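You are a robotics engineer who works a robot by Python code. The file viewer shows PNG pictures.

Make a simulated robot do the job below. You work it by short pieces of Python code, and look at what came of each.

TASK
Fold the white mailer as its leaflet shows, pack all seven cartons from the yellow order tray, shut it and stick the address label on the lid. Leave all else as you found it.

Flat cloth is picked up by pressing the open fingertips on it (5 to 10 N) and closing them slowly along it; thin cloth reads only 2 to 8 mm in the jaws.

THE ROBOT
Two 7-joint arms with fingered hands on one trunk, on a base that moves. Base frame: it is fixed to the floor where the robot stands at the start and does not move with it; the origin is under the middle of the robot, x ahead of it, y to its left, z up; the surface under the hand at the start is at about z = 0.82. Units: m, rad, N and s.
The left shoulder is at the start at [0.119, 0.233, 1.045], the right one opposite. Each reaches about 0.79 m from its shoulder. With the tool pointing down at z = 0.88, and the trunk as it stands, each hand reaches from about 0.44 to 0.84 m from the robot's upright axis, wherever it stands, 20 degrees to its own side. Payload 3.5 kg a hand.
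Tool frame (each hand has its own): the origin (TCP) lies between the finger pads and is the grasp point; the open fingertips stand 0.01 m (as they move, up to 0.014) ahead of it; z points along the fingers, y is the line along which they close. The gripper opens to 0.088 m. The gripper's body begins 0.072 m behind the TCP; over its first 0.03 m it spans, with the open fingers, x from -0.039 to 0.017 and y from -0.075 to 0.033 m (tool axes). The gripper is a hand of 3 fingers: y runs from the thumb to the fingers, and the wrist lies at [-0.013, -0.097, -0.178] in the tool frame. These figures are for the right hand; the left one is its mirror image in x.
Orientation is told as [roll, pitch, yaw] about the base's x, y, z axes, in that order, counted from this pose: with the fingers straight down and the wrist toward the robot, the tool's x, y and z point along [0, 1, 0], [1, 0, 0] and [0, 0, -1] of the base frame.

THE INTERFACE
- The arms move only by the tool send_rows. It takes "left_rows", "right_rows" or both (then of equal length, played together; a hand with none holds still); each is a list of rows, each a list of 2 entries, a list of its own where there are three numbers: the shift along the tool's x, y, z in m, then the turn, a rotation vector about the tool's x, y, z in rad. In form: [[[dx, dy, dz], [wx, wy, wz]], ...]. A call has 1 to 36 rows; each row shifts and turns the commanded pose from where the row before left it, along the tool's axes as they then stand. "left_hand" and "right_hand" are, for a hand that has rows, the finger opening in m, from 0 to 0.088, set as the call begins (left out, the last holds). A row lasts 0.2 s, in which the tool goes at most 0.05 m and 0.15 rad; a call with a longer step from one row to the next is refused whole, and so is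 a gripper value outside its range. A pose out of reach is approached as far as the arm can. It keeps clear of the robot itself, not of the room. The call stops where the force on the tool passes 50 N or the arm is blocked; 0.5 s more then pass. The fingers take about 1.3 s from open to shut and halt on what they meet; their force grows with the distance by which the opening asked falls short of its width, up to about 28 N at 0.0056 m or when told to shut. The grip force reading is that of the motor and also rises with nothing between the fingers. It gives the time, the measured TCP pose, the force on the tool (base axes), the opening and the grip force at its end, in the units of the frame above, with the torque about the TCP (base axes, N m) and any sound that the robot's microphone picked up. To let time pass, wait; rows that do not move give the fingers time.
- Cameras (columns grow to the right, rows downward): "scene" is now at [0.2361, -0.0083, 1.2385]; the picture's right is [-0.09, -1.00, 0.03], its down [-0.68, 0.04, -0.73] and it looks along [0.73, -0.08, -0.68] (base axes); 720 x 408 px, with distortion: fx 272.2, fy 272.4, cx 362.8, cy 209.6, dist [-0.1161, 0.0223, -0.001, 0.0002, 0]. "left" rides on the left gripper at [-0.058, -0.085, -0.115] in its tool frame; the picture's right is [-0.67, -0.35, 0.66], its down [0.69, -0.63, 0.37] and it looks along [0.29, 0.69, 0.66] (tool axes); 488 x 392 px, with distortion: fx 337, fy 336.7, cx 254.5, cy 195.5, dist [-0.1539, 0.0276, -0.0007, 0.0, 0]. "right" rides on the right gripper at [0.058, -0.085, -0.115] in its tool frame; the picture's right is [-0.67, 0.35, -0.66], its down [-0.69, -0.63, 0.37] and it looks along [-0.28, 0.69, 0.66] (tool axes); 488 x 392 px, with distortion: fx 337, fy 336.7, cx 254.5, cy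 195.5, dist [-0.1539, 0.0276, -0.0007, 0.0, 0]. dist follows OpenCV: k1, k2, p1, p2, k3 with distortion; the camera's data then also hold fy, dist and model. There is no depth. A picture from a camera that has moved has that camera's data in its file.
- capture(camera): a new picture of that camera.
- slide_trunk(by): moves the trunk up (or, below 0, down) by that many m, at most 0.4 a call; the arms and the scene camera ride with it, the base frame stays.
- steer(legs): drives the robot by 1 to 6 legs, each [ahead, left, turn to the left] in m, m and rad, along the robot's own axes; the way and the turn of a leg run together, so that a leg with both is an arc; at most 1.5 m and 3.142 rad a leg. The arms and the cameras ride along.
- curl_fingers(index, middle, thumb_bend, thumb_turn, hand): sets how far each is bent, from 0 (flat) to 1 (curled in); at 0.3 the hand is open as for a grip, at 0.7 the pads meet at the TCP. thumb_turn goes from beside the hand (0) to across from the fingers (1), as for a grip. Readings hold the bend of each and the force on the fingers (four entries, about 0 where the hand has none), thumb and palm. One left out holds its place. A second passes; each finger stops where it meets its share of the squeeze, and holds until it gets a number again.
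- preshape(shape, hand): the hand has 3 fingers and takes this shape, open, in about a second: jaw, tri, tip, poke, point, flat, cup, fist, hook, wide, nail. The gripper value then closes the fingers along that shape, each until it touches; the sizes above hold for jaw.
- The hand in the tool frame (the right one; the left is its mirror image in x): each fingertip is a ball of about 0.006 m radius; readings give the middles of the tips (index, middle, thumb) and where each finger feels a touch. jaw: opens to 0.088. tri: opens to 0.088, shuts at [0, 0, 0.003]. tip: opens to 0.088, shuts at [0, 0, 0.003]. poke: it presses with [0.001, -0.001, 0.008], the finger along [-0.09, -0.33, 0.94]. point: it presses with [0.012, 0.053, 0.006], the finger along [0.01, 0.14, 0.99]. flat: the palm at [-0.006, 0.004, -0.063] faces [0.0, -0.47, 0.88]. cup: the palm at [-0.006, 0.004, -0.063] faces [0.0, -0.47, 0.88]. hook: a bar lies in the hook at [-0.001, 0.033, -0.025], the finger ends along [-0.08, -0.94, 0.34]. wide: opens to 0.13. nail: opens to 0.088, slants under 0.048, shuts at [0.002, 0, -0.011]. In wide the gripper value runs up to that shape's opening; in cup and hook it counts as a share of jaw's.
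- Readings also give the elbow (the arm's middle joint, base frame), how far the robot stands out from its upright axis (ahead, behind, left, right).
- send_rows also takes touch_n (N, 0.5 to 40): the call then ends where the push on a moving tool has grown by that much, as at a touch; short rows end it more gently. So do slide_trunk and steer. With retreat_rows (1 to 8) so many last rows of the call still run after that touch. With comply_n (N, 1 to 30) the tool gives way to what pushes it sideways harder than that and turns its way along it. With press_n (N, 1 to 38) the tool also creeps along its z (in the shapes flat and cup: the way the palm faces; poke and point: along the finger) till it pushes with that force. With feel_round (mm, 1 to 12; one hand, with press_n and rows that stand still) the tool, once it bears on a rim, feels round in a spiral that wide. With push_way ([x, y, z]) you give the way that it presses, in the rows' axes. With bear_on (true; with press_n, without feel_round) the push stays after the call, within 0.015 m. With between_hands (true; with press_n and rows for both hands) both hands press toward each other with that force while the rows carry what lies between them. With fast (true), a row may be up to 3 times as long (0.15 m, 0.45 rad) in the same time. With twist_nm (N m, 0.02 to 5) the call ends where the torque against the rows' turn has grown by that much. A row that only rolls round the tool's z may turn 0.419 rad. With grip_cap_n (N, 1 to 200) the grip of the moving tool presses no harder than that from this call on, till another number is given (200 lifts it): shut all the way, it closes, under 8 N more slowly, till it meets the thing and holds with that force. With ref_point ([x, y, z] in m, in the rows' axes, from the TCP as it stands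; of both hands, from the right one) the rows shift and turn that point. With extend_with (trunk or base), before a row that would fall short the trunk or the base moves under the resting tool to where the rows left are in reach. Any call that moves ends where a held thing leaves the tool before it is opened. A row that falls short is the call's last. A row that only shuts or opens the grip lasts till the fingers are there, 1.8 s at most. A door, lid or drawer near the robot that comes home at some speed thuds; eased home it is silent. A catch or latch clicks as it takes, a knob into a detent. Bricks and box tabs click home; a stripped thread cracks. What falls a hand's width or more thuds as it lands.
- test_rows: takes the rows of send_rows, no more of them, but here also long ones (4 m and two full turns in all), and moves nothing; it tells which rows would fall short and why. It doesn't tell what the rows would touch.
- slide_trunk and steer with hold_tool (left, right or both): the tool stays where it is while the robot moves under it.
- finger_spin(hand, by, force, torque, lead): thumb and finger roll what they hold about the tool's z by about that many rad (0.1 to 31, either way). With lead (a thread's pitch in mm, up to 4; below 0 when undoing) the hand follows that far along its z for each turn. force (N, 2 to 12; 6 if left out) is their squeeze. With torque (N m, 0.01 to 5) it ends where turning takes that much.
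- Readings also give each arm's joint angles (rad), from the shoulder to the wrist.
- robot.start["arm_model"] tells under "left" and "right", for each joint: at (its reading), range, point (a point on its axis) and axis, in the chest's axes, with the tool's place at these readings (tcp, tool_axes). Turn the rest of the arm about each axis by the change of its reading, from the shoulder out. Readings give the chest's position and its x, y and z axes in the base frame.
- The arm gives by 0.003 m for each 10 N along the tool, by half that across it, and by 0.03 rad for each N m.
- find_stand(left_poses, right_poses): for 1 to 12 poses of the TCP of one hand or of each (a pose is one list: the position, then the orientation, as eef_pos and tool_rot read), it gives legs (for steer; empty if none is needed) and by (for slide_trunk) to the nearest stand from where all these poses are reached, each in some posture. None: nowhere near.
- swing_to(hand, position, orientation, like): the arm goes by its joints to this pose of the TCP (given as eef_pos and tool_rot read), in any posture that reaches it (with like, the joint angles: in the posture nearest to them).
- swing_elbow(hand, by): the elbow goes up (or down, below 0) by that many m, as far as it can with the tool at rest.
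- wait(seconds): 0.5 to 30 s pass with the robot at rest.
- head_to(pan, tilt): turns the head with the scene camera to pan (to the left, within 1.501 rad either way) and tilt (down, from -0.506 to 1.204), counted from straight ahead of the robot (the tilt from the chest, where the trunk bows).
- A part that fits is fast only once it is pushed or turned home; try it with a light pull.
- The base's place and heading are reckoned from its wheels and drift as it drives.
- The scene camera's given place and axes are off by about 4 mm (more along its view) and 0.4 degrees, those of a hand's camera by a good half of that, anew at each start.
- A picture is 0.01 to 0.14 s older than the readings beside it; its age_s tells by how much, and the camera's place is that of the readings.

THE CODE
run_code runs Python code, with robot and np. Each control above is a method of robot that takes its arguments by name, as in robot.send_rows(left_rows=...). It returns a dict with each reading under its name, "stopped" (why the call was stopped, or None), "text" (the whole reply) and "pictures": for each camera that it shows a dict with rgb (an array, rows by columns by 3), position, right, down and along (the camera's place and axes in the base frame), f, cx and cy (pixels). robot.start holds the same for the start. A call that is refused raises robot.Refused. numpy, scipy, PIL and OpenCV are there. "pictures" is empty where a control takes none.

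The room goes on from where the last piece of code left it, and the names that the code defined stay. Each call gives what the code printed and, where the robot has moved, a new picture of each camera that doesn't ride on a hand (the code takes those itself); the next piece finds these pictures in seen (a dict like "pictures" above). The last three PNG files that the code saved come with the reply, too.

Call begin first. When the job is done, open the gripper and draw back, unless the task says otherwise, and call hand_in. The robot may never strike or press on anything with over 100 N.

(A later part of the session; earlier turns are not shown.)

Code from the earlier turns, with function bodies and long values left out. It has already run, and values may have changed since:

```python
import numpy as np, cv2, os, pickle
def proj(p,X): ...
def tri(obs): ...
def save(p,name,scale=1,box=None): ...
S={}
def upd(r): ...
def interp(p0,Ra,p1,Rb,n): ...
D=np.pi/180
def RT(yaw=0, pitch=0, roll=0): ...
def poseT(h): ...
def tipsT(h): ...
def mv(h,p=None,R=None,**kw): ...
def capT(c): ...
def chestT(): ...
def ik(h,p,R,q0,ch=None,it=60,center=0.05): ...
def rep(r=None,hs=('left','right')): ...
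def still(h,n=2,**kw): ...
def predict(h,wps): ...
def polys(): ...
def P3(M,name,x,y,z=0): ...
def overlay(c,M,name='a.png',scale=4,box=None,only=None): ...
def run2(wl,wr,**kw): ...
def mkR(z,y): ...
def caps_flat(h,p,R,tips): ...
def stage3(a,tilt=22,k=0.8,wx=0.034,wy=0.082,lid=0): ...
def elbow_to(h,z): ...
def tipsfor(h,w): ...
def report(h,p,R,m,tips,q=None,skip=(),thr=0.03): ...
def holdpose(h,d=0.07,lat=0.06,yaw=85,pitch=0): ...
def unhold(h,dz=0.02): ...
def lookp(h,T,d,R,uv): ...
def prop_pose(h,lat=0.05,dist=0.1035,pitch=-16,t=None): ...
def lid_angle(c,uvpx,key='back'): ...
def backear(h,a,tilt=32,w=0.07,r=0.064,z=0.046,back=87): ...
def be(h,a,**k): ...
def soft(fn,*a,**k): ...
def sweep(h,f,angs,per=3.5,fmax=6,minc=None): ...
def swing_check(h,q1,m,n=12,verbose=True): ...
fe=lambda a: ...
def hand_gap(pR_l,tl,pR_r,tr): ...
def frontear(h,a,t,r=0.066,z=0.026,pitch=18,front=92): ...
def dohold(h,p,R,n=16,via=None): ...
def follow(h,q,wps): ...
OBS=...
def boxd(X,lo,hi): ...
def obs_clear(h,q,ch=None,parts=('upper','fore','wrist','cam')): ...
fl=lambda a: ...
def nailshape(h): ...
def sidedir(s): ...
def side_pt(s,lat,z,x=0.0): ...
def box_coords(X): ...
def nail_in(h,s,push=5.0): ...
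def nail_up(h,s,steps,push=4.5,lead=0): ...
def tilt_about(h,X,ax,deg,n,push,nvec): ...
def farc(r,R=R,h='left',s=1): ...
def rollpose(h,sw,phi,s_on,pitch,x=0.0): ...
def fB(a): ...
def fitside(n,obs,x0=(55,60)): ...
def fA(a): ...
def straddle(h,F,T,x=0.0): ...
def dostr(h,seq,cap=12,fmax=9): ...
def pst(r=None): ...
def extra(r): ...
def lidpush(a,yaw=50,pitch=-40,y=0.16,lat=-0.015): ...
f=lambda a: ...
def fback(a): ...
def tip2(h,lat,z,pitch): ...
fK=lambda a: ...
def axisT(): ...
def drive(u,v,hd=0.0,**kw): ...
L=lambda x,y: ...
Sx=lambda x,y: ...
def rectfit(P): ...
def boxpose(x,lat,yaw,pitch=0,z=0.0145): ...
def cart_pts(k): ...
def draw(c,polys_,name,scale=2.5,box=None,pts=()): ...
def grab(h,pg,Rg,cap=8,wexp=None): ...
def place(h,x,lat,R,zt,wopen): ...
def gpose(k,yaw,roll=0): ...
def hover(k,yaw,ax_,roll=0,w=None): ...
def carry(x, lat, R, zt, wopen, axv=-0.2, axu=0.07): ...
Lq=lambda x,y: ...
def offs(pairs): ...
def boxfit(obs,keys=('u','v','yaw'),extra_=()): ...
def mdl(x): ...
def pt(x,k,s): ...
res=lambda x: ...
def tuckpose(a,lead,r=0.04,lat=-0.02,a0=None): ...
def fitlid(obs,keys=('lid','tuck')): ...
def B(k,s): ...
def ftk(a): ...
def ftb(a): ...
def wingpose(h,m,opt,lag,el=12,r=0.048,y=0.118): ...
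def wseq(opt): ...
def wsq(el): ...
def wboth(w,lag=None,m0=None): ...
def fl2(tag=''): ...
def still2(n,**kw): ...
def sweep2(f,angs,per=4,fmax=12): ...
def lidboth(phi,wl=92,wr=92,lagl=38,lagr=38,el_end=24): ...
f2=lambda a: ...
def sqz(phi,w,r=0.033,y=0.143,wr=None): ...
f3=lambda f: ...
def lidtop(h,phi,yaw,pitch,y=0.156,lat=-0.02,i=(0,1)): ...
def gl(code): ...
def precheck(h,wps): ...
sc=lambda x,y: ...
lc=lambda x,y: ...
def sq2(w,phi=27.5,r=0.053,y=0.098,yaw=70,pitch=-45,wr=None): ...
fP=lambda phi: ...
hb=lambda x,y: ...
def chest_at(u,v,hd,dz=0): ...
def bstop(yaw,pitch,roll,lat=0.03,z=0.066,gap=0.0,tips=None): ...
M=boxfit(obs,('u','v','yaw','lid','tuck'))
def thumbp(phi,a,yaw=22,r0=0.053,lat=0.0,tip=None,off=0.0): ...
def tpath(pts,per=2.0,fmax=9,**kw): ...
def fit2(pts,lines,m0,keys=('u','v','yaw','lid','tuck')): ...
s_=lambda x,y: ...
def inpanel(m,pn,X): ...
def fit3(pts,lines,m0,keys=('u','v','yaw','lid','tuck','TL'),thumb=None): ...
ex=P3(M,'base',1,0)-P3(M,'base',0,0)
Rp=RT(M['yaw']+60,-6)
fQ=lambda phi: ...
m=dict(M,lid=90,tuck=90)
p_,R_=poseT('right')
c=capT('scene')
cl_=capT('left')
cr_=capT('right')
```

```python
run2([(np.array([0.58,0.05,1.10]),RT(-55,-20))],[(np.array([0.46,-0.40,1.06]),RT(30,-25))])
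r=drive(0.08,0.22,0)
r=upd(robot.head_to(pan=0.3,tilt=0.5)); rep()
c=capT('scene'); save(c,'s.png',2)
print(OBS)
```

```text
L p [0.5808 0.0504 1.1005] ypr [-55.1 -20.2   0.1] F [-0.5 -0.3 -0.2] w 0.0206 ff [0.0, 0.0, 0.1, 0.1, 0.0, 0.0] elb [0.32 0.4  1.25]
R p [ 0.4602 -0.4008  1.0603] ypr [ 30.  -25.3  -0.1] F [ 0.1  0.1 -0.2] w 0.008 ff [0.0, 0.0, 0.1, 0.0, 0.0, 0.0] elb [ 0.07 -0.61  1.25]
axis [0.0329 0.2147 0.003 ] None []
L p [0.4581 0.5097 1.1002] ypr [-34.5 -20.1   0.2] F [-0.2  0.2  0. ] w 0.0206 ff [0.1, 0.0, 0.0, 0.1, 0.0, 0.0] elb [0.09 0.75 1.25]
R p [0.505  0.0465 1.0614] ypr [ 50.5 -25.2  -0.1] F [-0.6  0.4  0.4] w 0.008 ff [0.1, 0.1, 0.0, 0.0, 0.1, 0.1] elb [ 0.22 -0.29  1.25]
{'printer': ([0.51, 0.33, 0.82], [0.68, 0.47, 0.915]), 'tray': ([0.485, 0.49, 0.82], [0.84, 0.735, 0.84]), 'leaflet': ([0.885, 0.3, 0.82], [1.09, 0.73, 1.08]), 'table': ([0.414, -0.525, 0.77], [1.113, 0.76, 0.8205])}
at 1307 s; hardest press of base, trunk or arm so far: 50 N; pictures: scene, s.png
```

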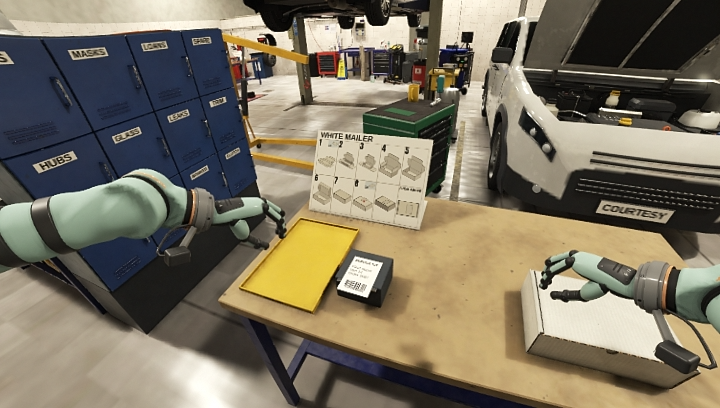

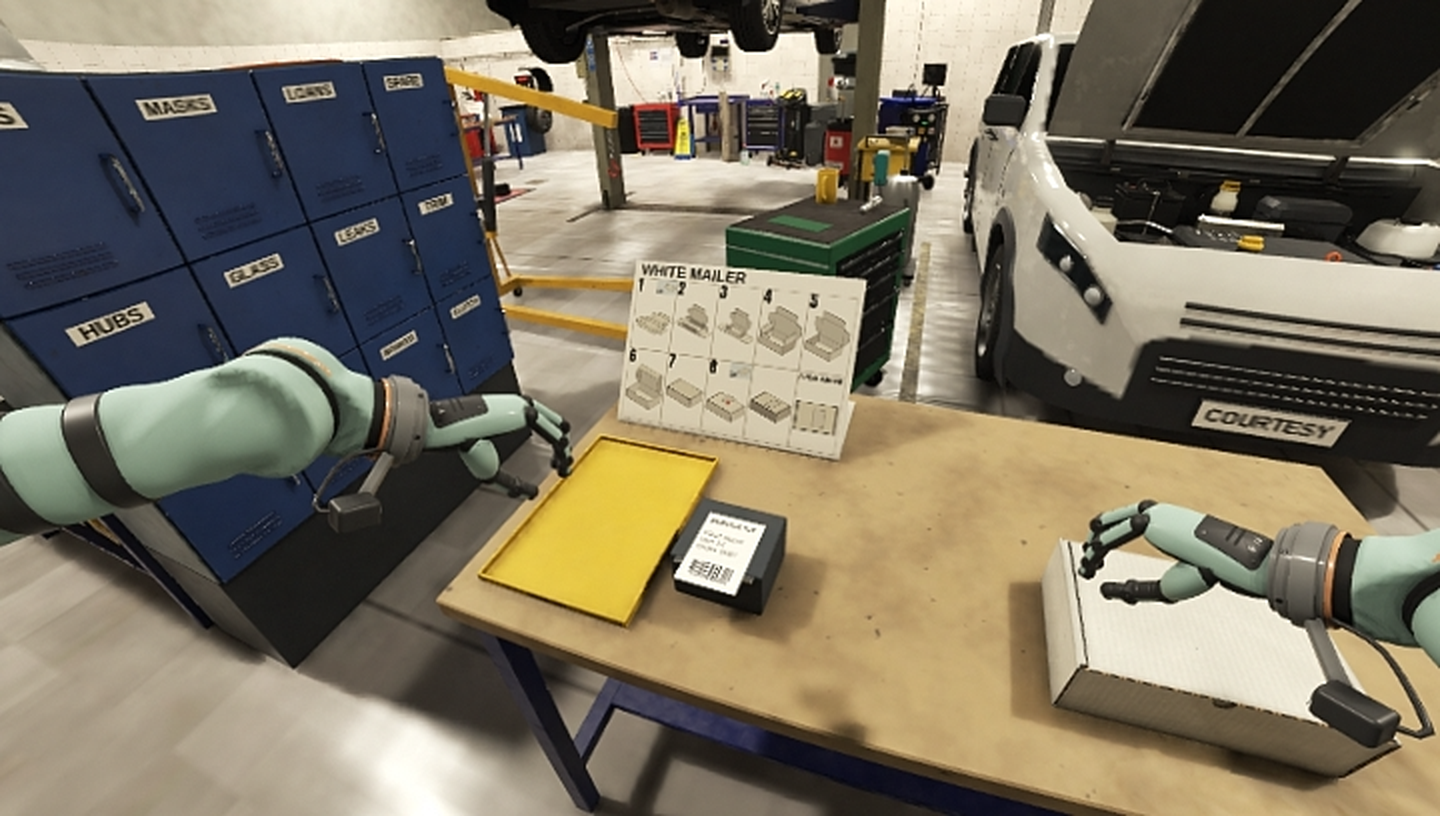

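```python
T_=np.array([0.905,0.39,0.885]); Rl=RT(-5,-12)
pp=lookp('left',T_,0.30,Rl,(370,140)); print(pp,predict('left',[(pp+[-0.1,0,0.05],Rl),(pp,Rl)]))
```

```text
[0.786  0.4736 0.9773] {'elb': array([0.26, 0.64, 1.3 ]), 'zmin': np.float64(1.299), 'margin': 0.01, 'err': np.float64(0.3229), 'q': array([-1.14,  2.56,  0.92,  0.98,  1.89, -0.25,  0.71])}
at 1307 s; hardest press of base, trunk or arm so far: 50 N; pictures: none, as the robot has not moved
```

```python
print(S['left_joint angles'],S['right_joint angles'],chestT()[0])
for yaw,pitch,d in [(-25,-20,0.33),(-25,-30,0.33),(-15,-25,0.34),(-35,-20,0.33)]:
    Rl=RT(yaw,pitch); pp=lookp('left',T_,d,Rl,(370,140) if pitch>-25 else (400,200)); print(yaw,pitch,pp,predict('left',[(pp+[-0.1,0,0.05],Rl),(pp,Rl)]))
```

```text
[-0.412, 1.787, 0.602, 2.208, 1.915, -0.592, 0.197] [1.47, 1.595, -1.447, 2.199, 1.602, -0.257, 0.202] [0.0373 0.2171 1.1785]
-25 -20 [0.7886 0.5264 0.9741] {'elb': array([0.26, 0.64, 1.31]), 'zmin': np.float64(1.298), 'margin': 0.01, 'err': np.float64(0.3675), 'q': array([-1.14,  2.56,  1.32,  0.95,  2.85, -0.32, -0.92])}
-25 -30 [0.7905 0.5041 0.9968] {'elb': array([0.25, 0.64, 1.32]), 'zmin': np.float64(1.299), 'margin': 0.01, 'err': np.float64(0.4522), 'q': array([-1.14,  2.52,  1.6 ,  1.39,  2.71, -0.02, -1.01])}
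-15 -25 [0.7746 0.4818 1.0154] {'elb': array([0.26, 0.64, 1.3 ]), 'zmin': np.float64(1.298), 'margin': 0.01, 'err': np.float64(0.3091), 'q': array([-1.14,  2.56,  0.96,  1.17,  2.38,  0.04, -0.15])}
-35 -20 [0.814  0.5446 0.9741] {'elb': array([0.26, 0.64, 1.31]), 'zmin': np.float64(1.299), 'margin': 0.01, 'err': np.float64(0.4396), 'q': array([-1.14,  2.56,  1.5 ,  0.78,  2.85, -0.6 , -1.07])}
at 1307 s; hardest press of base, trunk or arm so far: 50 N; pictures: none, as the robot has not moved
```

```python
r=upd(robot.swing_elbow(hand='left',by=-0.17)); rep(); print(S['left_joint angles'],r['stopped'])
r=upd(robot.swing_elbow(hand='right',by=-0.12)); print(S['right_joint angles'],r['stopped'])
for yaw,pitch,d in [(-25,-20,0.33),(-25,-30,0.33),(-15,-25,0.34),(-5,-12,0.31)]:
    Rl=RT(yaw,pitch); pp=lookp('left',T_,d,Rl,(370,140) if pitch>-25 else (400,200)); print(yaw,pitch,pp,predict('left',[(pp+[-0.1,0,0.05],Rl),(pp,Rl)]))
```

```text
L p [0.4583 0.5101 1.1   ] ypr [-34.5 -20.1   0.1] F [-0.1 -0.8  1. ] w 0.0206 ff [0.1, 0.1, 0.0, 0.0, 0.0, 0.1] elb [0.14 0.74 1.08]
R p [0.5056 0.0465 1.0613] ypr [ 50.5 -25.2  -0.1] F [-0.3 -0.4 -0.1] w 0.008 ff [0.0, 0.1, 0.0, 0.0, 0.0, 0.0] elb [ 0.22 -0.29  1.25]
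[0.237, 1.203, 0.332, 2.251, 1.847, -1.363, 0.471] None
[0.723, 1.353, -0.494, 2.171, 1.644, -0.74, 0.255] None
-25 -20 [0.7886 0.5264 0.9741] {'elb': array([0.38, 0.54, 1.13]), 'zmin': np.float64(1.052), 'margin': 0.31, 'err': np.float64(0.0), 'q': array([ 1.29,  0.56, -0.16,  0.34,  1.5 , -0.96, -0.63])}
-25 -30 [0.7905 0.5041 0.9968] {'elb': array([0.35, 0.56, 1.08]), 'zmin': np.float64(1.033), 'margin': 0.37, 'err': np.float64(0.0), 'q': array([ 1.11,  0.57, -0.12,  0.71,  1.47, -0.87, -0.52])}
-15 -25 [0.7746 0.4818 1.0154] {'elb': array([0.34, 0.58, 1.07]), 'zmin': np.float64(1.054), 'margin': 0.35, 'err': np.float64(0.0), 'q': array([ 1.06,  0.64, -0.33,  1.04,  1.1 , -0.91,  0.19])}
-5 -12 [0.7783 0.4748 0.9835] {'elb': array([0.37, 0.55, 1.1 ]), 'zmin': np.float64(1.081), 'margin': 0.34, 'err': np.float64(0.0), 'q': array([ 1.22,  0.6 , -0.52,  0.84,  1.04, -1.07,  0.5 ])}
at 1310 s; hardest press of base, trunk or arm so far: 50 N; pictures: scene
```

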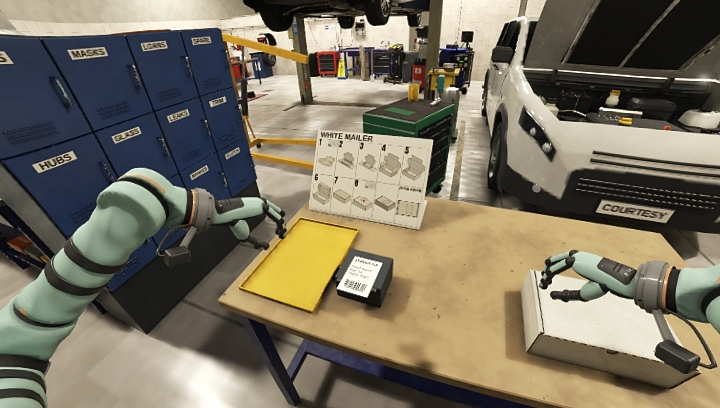

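```python
Rl=RT(-15,-25); pp=lookp('left',T_,0.325,Rl,(400,200))
mv('left',pp+[-0.12,0,0.05],Rl,quiet=True); mv('left',pp,Rl)
cl_=capT('left'); save(cl_,'l.png',2.5); save(cl_,'l2.png',6,(300,90,488,310)); LF=cl_
```

```text
L p [0.787  0.4797 1.0074] ypr [-14.8 -25.1  -0.1] F [-0.3 -0.1 -0.5] w 0.0206 ff [0.0, 0.1, 0.0, 0.0, 0.0, 0.0] elb [0.35 0.57 1.08]
at 1314 s; hardest press of base, trunk or arm so far: 50 N; pictures: scene, l.png, l2.png
```

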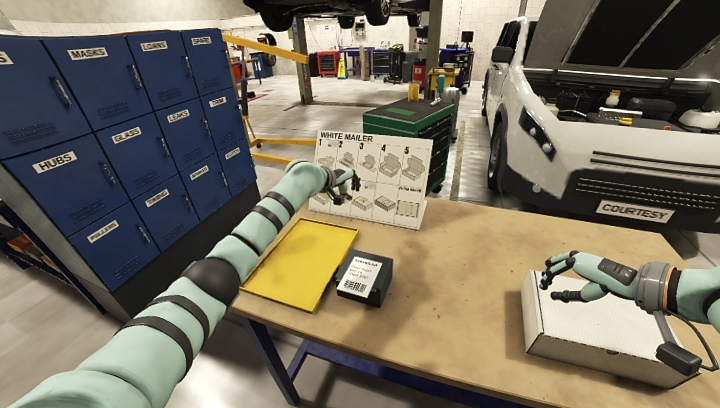

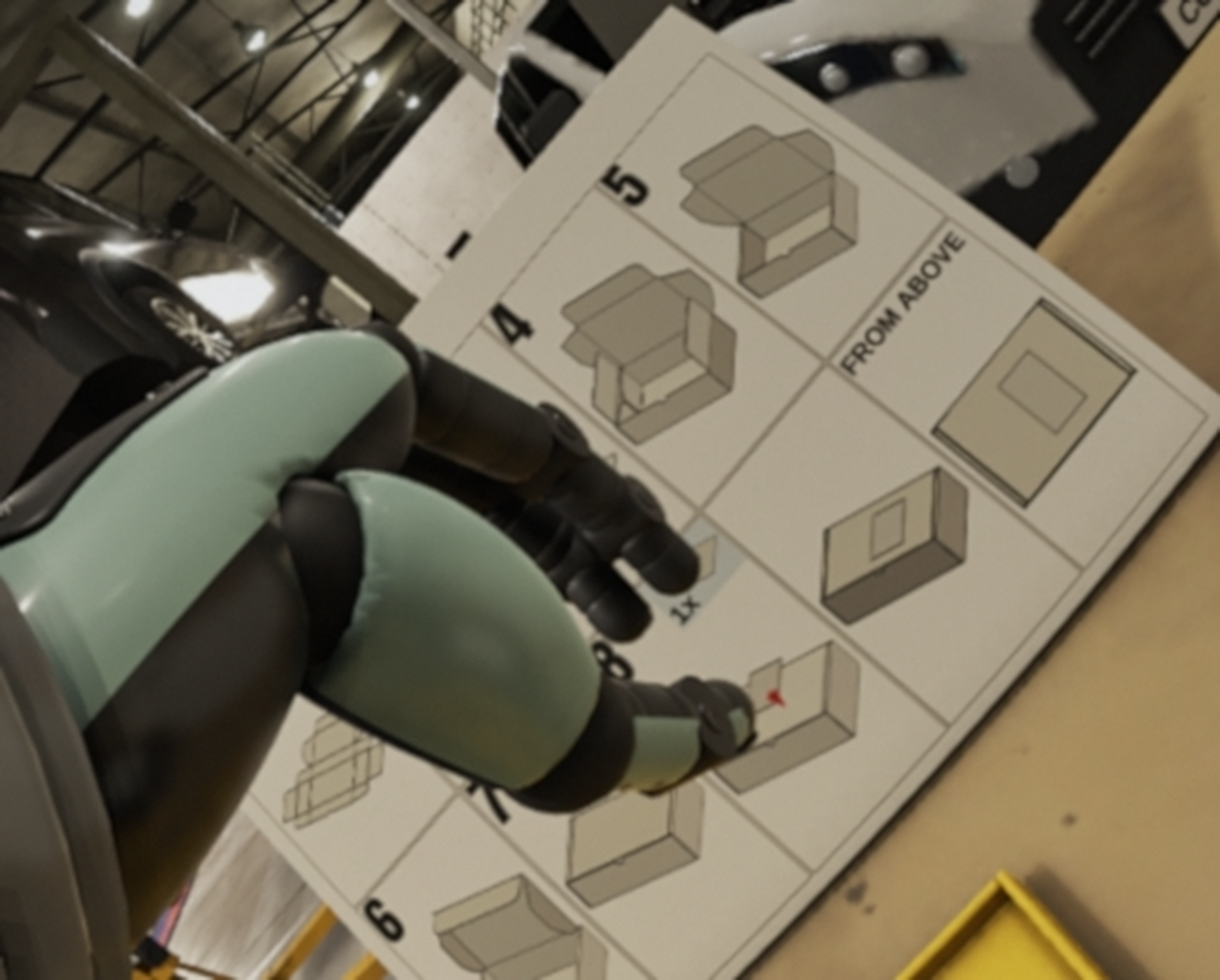

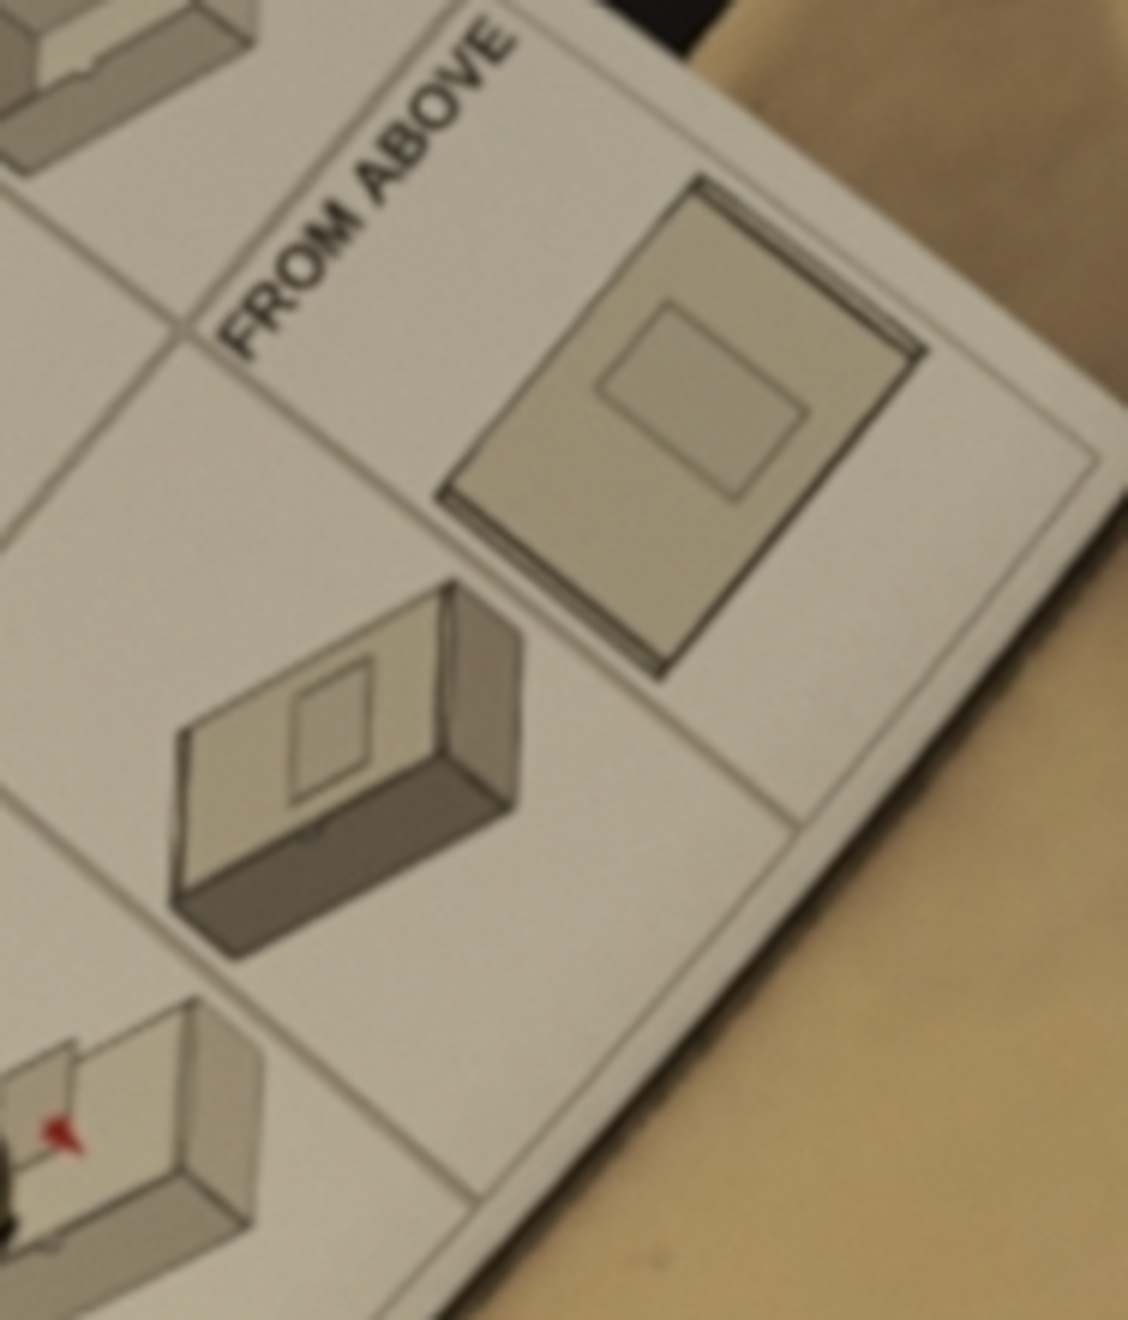

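```python
import cv2
z6=lambda x,y:((x+.5)/6-.5+300,(y+.5)/6-.5+90)
K_=np.array([[337,0,254.5],[0,336.7,195.5],[0,0,1]]); dc=np.array([-0.1539,0.0276,-0.0007,0,0])
und=lambda P: cv2.undistortPoints(np.array(P,float).reshape(-1,1,2),K_,dc).reshape(-1,2)
box4=und([z6(437,494),z6(699,176),z6(928,351),z6(660,680)])  # back-left, back-right, front-right, front-left
lab4=und([z6(595,385),z6(668,299),z6(810,411),z6(735,501)])
Hm=cv2.getPerspectiveTransform(box4.astype('f4'),np.array([[0.093,0.139],[0.093,-0.139],[-0.093,-0.139],[-0.093,0.139]],'f4'))
L4=cv2.perspectiveTransform(lab4.reshape(-1,1,2),Hm).reshape(-1,2); print(L4.round(4),L4.mean(0).round(4))
# view the label
T2=np.array([0.545,0.385,0.90]); Rl=RT(-10,-10)
p2=lookp('left',T2,0.24,Rl,(390,220)); print(p2,predict('left',[(np.array([0.6,0.47,1.04]),Rl),(p2,Rl)]))
```

```text
[[ 0.0591  0.0164]
 [ 0.0578 -0.0593]
 [-0.0584 -0.0589]
 [-0.0576  0.0184]] [ 0.0002 -0.0208]
[0.5098 0.4341 0.9904] {'elb': array([0.23, 0.67, 1.02]), 'zmin': np.float64(1.023), 'margin': 0.26, 'err': np.float64(0.0), 'q': array([ 0.58,  0.91, -0.33,  2.25,  1.19, -1.76,  1.27])}
at 1314 s; hardest press of base, trunk or arm so far: 50 N; pictures: none, as the robot has not moved
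```

```python
mv('left',np.array([0.6,0.47,1.04]),Rl,quiet=True); mv('left',p2,Rl)
A1=capT('left'); save(A1,'l.png',2.5)
Rr=RT(55,-35); p3=lookp('right',np.array([0.53,0.385,0.895]),0.27,Rr,(130,200)); print(p3,predict('right',[(p3,Rr)]))
mv('right',p3+[0,-0.03,0.04],Rr,quiet=True); mv('right',p3,Rr)
A2=capT('right'); save(A2,'r.png',2.5)
```

```text
L p [0.5081 0.4344 0.9913] ypr [-10.1  -9.9   0.3] F [-0.1 -0.1 -0.9] w 0.0206 ff [0.0, 0.0, 0.0, 0.0, 0.0, 0.0] elb [0.23 0.67 1.02]
[0.5052 0.2669 0.9579] {'elb': array([ 0.28, -0.14,  0.97]), 'zmin': np.float64(0.975), 'margin': 0.33, 'err': np.float64(0.0), 'q': array([ 0.74,  0.55, -0.78,  1.97,  0.76, -0.78,  0.53])}
R p [0.5059 0.2667 0.9577] ypr [ 54.8 -35.   -0.2] F [-0.1  0.5 -1.2] w 0.008 ff [0.0, 0.0, 0.1, 0.1, 0.1, 0.0] elb [ 0.28 -0.13  0.97]
at 1319 s; hardest press of base, trunk or arm so far: 50 N; pictures: scene, l.png, r.png
```

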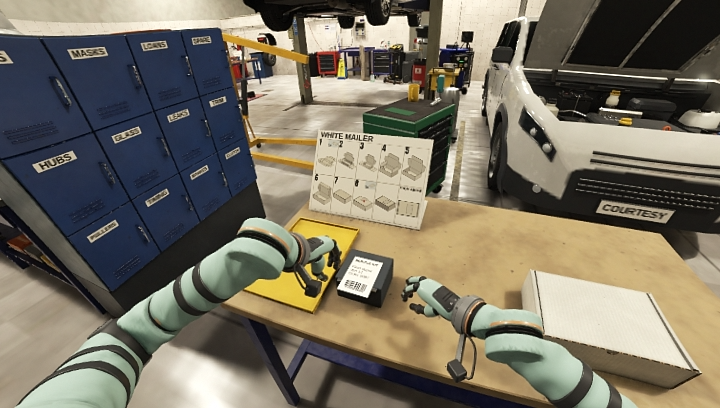

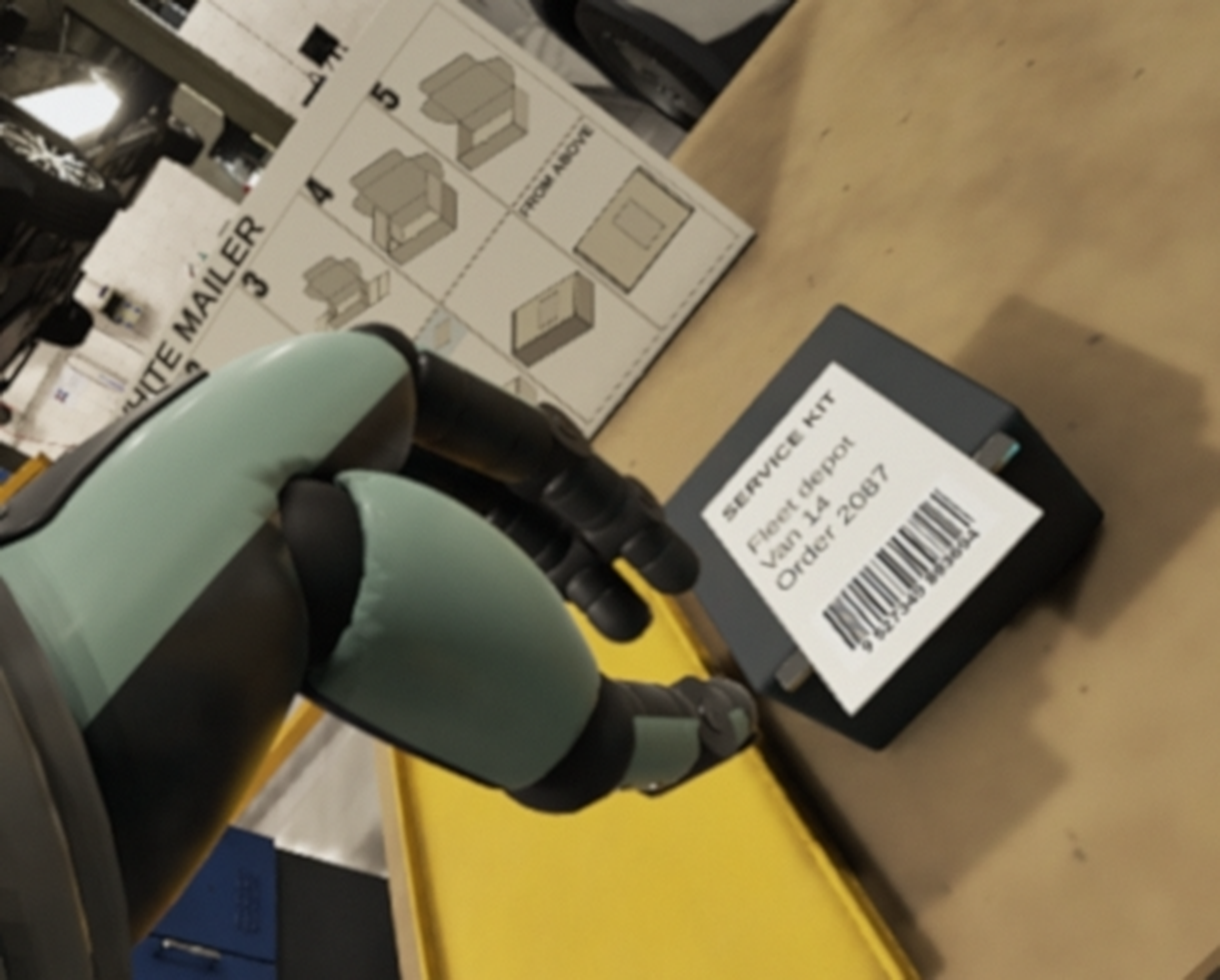

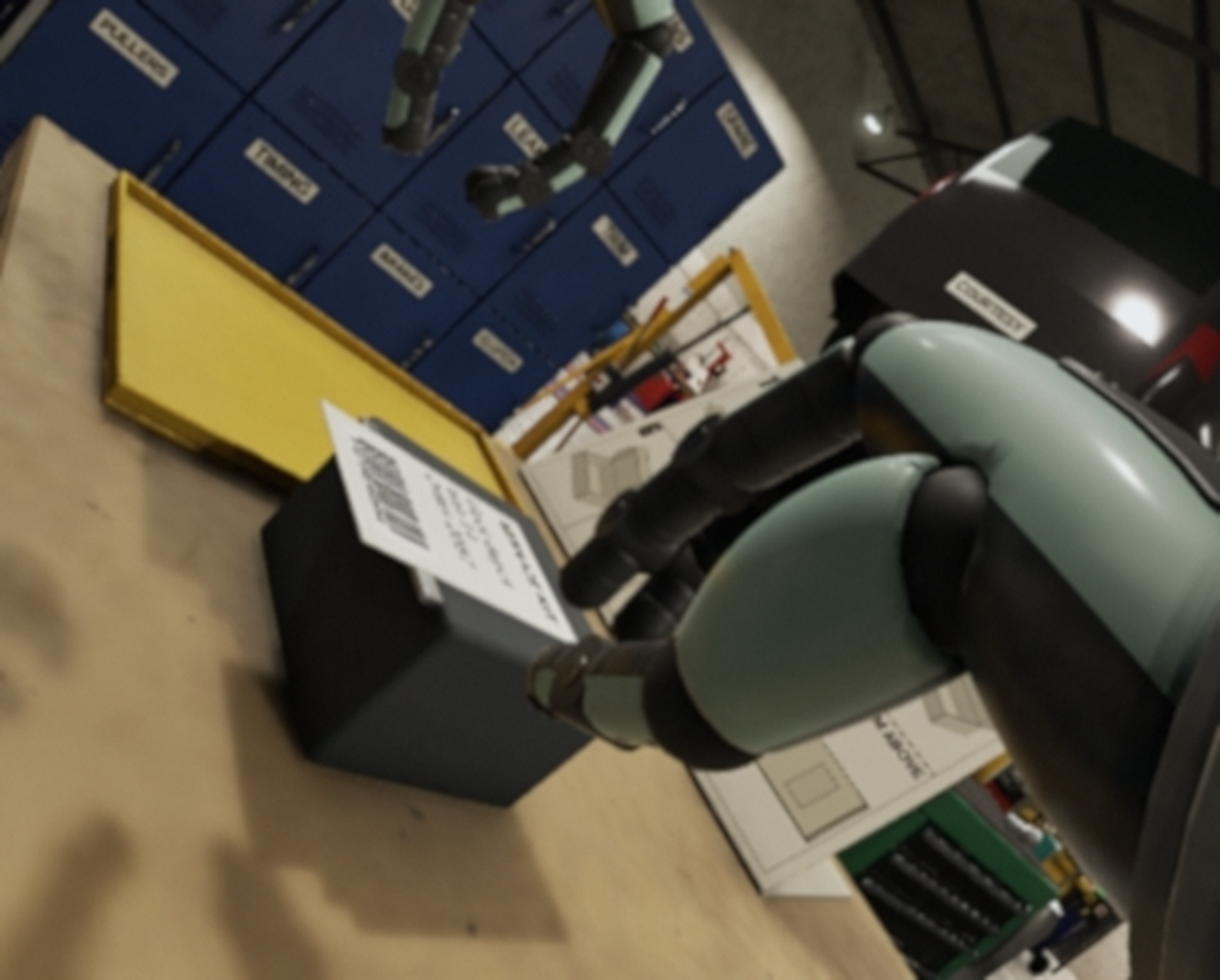

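```python
def hbp(x,y): return ((x+.5)/2.5-.5,(y+.5)/2.5-.5)
prs={'FL':((701,516),(522,516)),'FR':((834,362),(578,642)),'NR':((1043,512),(362,544)),'NL':((852,716),(322,400)),'barR':((1012,450),(430,600)),'barL':((787,686),(361,419)),'botR':((1104,517),(310,762)),'botL':((878,750),(262,530))}
LP={}
for k,(a,b) in prs.items():
    r=tri([(A1,hbp(*a)),(A2,hbp(*b))]); X=r[0] if isinstance(r,tuple) else r; LP[k]=np.array(X)
    print(k,np.round(X,4),(proj(A1,X)*2.5-a).round(0),(proj(A2,X)*2.5-b).round(0))
for a,b in(('FL','FR'),('NL','NR'),('NL','FL'),('NR','FR')):
    d=LP[b]-LP[a]; print(a,b,np.linalg.norm(d).round(4),np.degrees(np.arctan2(d[1],d[0])).round(1),d[2].round(4))
save(A1,'l.png',6,(270,110,460,310)); save(A2,'r.png',7,(90,145,250,290))
```

```text
FL [0.6446 0.4316 0.9053] [-4. -6.] [-6. -1.]
FR [0.6402 0.3587 0.9033] [-1. -1.] [-1. -1.]
NR [0.5337 0.3644 0.9001] [-1. -1.] [-2. -1.]
NL [0.5371 0.4382 0.9016] [-3. -4.] [-3. -1.]
barR [0.5582 0.3534 0.8982] [-4. -5.] [-6. -1.]
barL [0.5625 0.4481 0.8995] [-1. -1.] [-1. -1.]
botR [0.5658 0.3433 0.8286] [-2. -3.] [-4. -1.]
botL [0.5711 0.4558 0.831 ] [-2. -2.] [-2. -1.]
FL FR 0.073 -93.5 -0.0021
NL NR 0.0739 -92.6 -0.0015
NL FL 0.1078 -3.5 0.0037
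NR FR 0.1067 -3.1 0.0032
at 1319 s; hardest press of base, trunk or arm so far: 50 N; pictures: l.png, r.png
```

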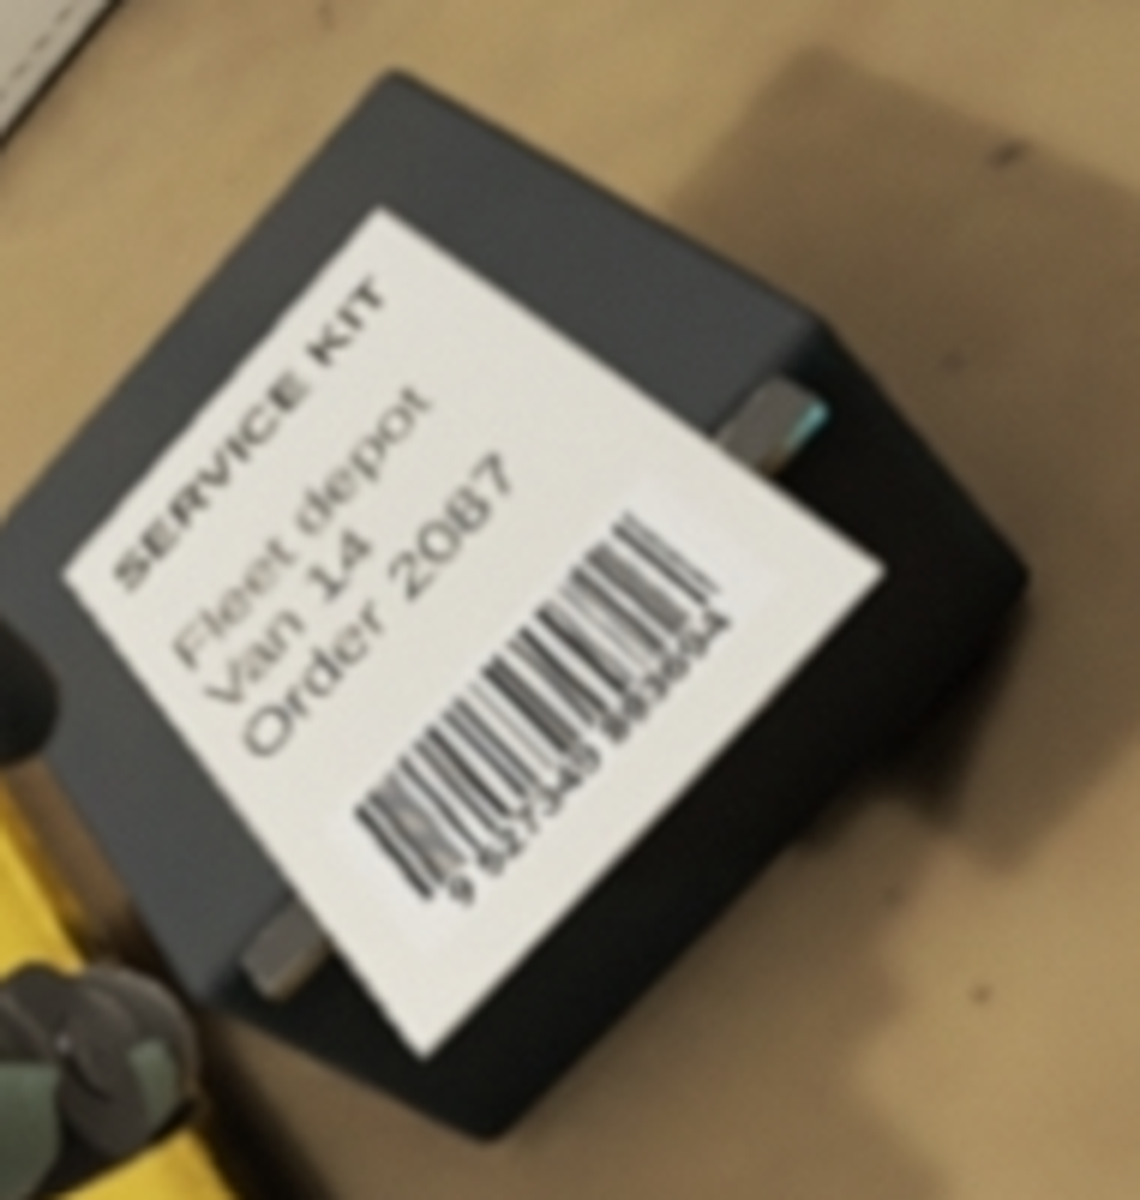

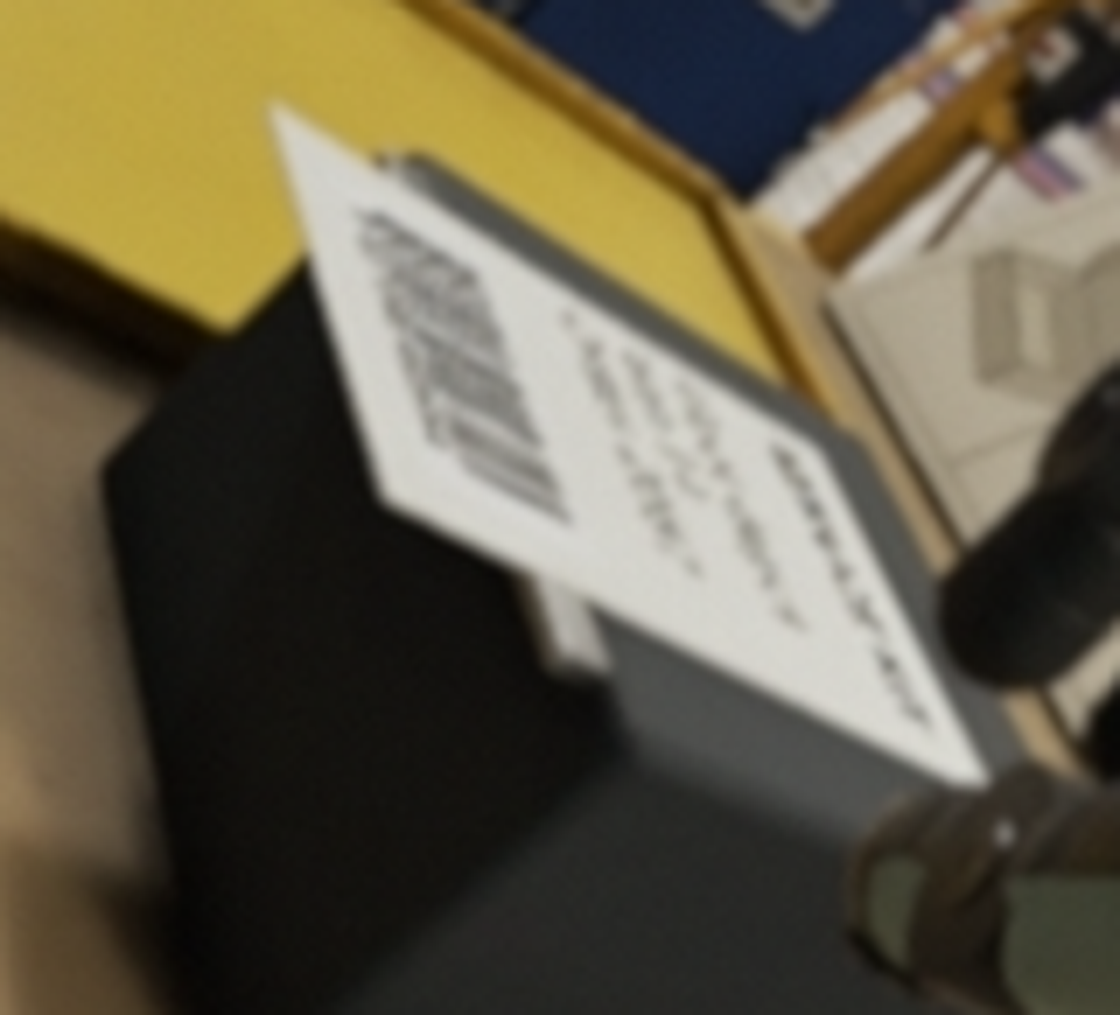

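```python
mv('right',np.array([0.47,0.14,0.99]),RT(45,-35),quiet=True)
OBS['printer']=([0.562,0.338,0.82],[0.69,0.462,0.903])
NE=(LP['NR']+LP['NL'])/2; yawL=-3.2; dL=np.array([np.cos(yawL*D),np.sin(yawL*D),0])
c=capT('scene')
for uv in [(300,362),(420,404),(250,326)]: pass
for st in [(0.033,0.215,0),(-0.03,0.215,0),(-0.03,0.16,0),(-0.06,0.2,0)]:
    ch=chest_at(*st); print(st)
    for pitch in (-60,-68):
      for back in (0.05,-0.01):
        R_=RT(yawL,pitch); p_=NE-dL*back; q_=np.array(S['left_joint angles']); pc,Rc=poseT('left')
        for a,b in interp(pc,Rc,p_,R_,20): q_,e_,mg=ik('left',a,b,q_,ch=ch,it=10,center=0.0)
        print('  ',pitch,back,q_.round(2),round(mg,2),round(e_,4),obs_clear('left',q_,ch))
pc,Rc=poseT('left')
def rowsfor(h,wps):
    p,R=poseT(h); rows=[]
    from scipy.spatial.transform import Rotation as Ro
    for pp,Q in wps:
        rows.append([(R.T@(pp-p)).tolist(),Ro.from_matrix(R.T@Q).as_rotvec().tolist()]); p,R=pp,Q
    return rows
r=robot.test_rows(left_rows=rowsfor('left',[(NE-dL*0.05+[0,0,0.08],RT(yawL,-45)),(NE-dL*0.05,RT(yawL,-68)),(NE+dL*0.01,RT(yawL,-68))])); print(r['text'][:600])
```

```text
(0.033, 0.215, 0)
   -60 0.05 [-0.11  0.41 -0.44  2.09 -1.16 -0.55  1.65] 0.43 0.0 (0.075, 'wrist', 'table')
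   -60 -0.01 [ 0.06  0.34 -0.38  1.92 -1.08 -0.49  1.57] 0.59 0.0 (0.045, 'cam', 'table')
   -68 0.05 [-0.13  0.34 -0.41  1.98 -1.73 -0.52  2.14] 0.53 0.0 (0.06, 'wrist', 'table')
   -68 -0.01 [ 0.03  0.27 -0.34  1.82 -1.75 -0.43  2.13] 0.67 0.0 (0.025, 'cam', 'table')
(-0.03, 0.215, 0)
   -60 0.05 [ 0.03  0.25 -0.3   1.91 -1.07 -0.37  1.43] 0.6 0.0 (0.045, 'cam', 'table')
   -60 -0.01 [ 0.2   0.18 -0.22  1.71 -1.06 -0.29  1.37] 0.58 0.0 (0.026, 'fore', 'table')
   -68 0.05 [-0.01 -0.31  0.16  1.81 -1.34  0.39  0.9 ] 0.09 0.0 (0.023, 'cam', 'table')
   -68 -0.01 [ 0.21 -0.31  0.28  1.62 -1.33  0.4   0.84] 0.09 0.0 (-0.003, 'fore', 'table')
(-0.03, 0.16, 0)
   -60 0.05 [-0.02  0.19 -0.07  1.91 -0.52 -0.12  0.74] 0.59 0.0 (0.045, 'cam', 'table')
   -60 -0.01 [ 0.17  0.17 -0.04  1.71 -0.5  -0.1   0.72] 0.57 0.0 (0.026, 'fore', 'table')
   -68 0.05 [-0.02  0.03  0.04  1.81 -0.61  0.2   0.56] 0.43 0.0 (0.024, 'cam', 'table')
   -68 -0.01 [ 0.17  0.02  0.09  1.62 -0.6   0.21  0.53] 0.42 0.0 (-0.003, 'fore', 'table')
(-0.06, 0.2, 0)
   -60 0.05 [ 0.09  0.15 -0.15  1.82 -0.89 -0.2   1.11] 0.55 0.0 (0.033, 'fore', 'table')
   -60 -0.01 [ 0.27  0.09 -0.07  1.6  -0.89 -0.13  1.04] 0.49 0.0 (0.023, 'fore', 'table')
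   -68 0.05 [ 0.08 -0.18  0.14  1.72 -1.11  0.29  0.82] 0.22 0.0 (0.008, 'fore', 'table')
   -68 -0.01 [ 0.3  -0.18  0.24  1.5  -1.06  0.32  0.71] 0.22 0.0 (-0.003, 'fore', 'table')
every row is in reach
left fingertips at the last pose, as now bent (base frame): [[0.658, 0.178, 0.915], [0.663, 0.191, 0.915], [0.648, 0.189, 0.886]]
at 1321 s; hardest press of base, trunk or arm so far: 50 N; pictures: scene
```

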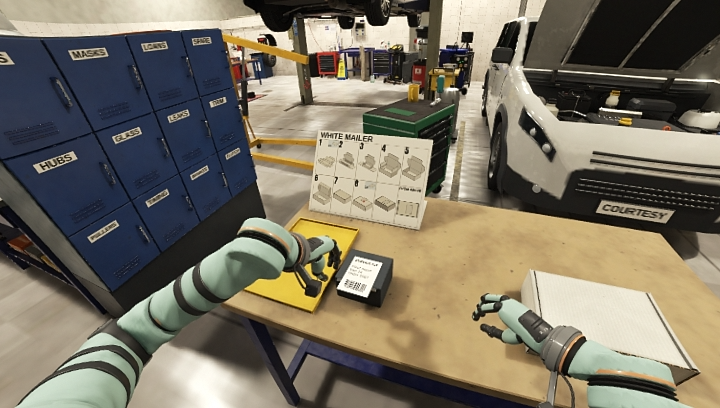

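```python
Rg=RT(yawL,-65)
mv('left',NE-dL*0.05+[0,0,0.085],RT(yawL,-40),w=0.036)
mv('left',NE-dL*0.045+[0,0,0.03],Rg); A3=capT('left')
mv('left',NE-dL*0.035+[0,0,-0.002],Rg,step=0.015); print(S['left_joint angles'])
A4=capT('left')
Rr=RT(62,-42); p3=lookp('right',NE,0.25,Rr,(150,190)); print(p3,predict('right',[(p3,Rr)]),obs_clear('right',predict('right',[(p3,Rr)])['q']))
save(A3,'l.png',2.5); save(A4,'l2.png',2.5)
```

```text
L p [0.4871 0.4053 0.9857] ypr [ -2.8 -40.3   0.2] F [ 0.3  0.1 -1.2] w 0.036 ff [0.0, 0.0, 0.1, 0.0, 0.0, 0.0] elb [0.14 0.64 0.95]
L p [0.4899 0.4021 0.931 ] ypr [ -3.8 -64.7  -0.1] F [-0.4 -0.4  0.3] w 0.036 ff [0.0, 0.0, 0.0, 0.1, 0.0, 0.0] elb [0.07 0.62 0.92]
L p [0.5008 0.4041 0.8987] ypr [ -3.2 -65.2   0.3] F [-0.7  0.1 -0.2] w 0.036 ff [0.1, 0.0, 0.0, 0.0, 0.0, 0.0] elb [0.08 0.61 0.91]
[0.021, 0.578, -0.602, 2.004, -1.279, -0.812, 2.033]
[0.5259 0.2908 0.9301] {'elb': array([ 0.3 , -0.13,  0.99]), 'zmin': np.float64(0.978), 'margin': 0.29, 'err': np.float64(0.0), 'q': array([ 0.83,  0.58, -0.96,  1.73,  0.86, -0.31,  0.21])} (0.115, 'cam', 'table')
at 1324 s; hardest press of base, trunk or arm so far: 50 N; pictures: scene, l.png, l2.png
```

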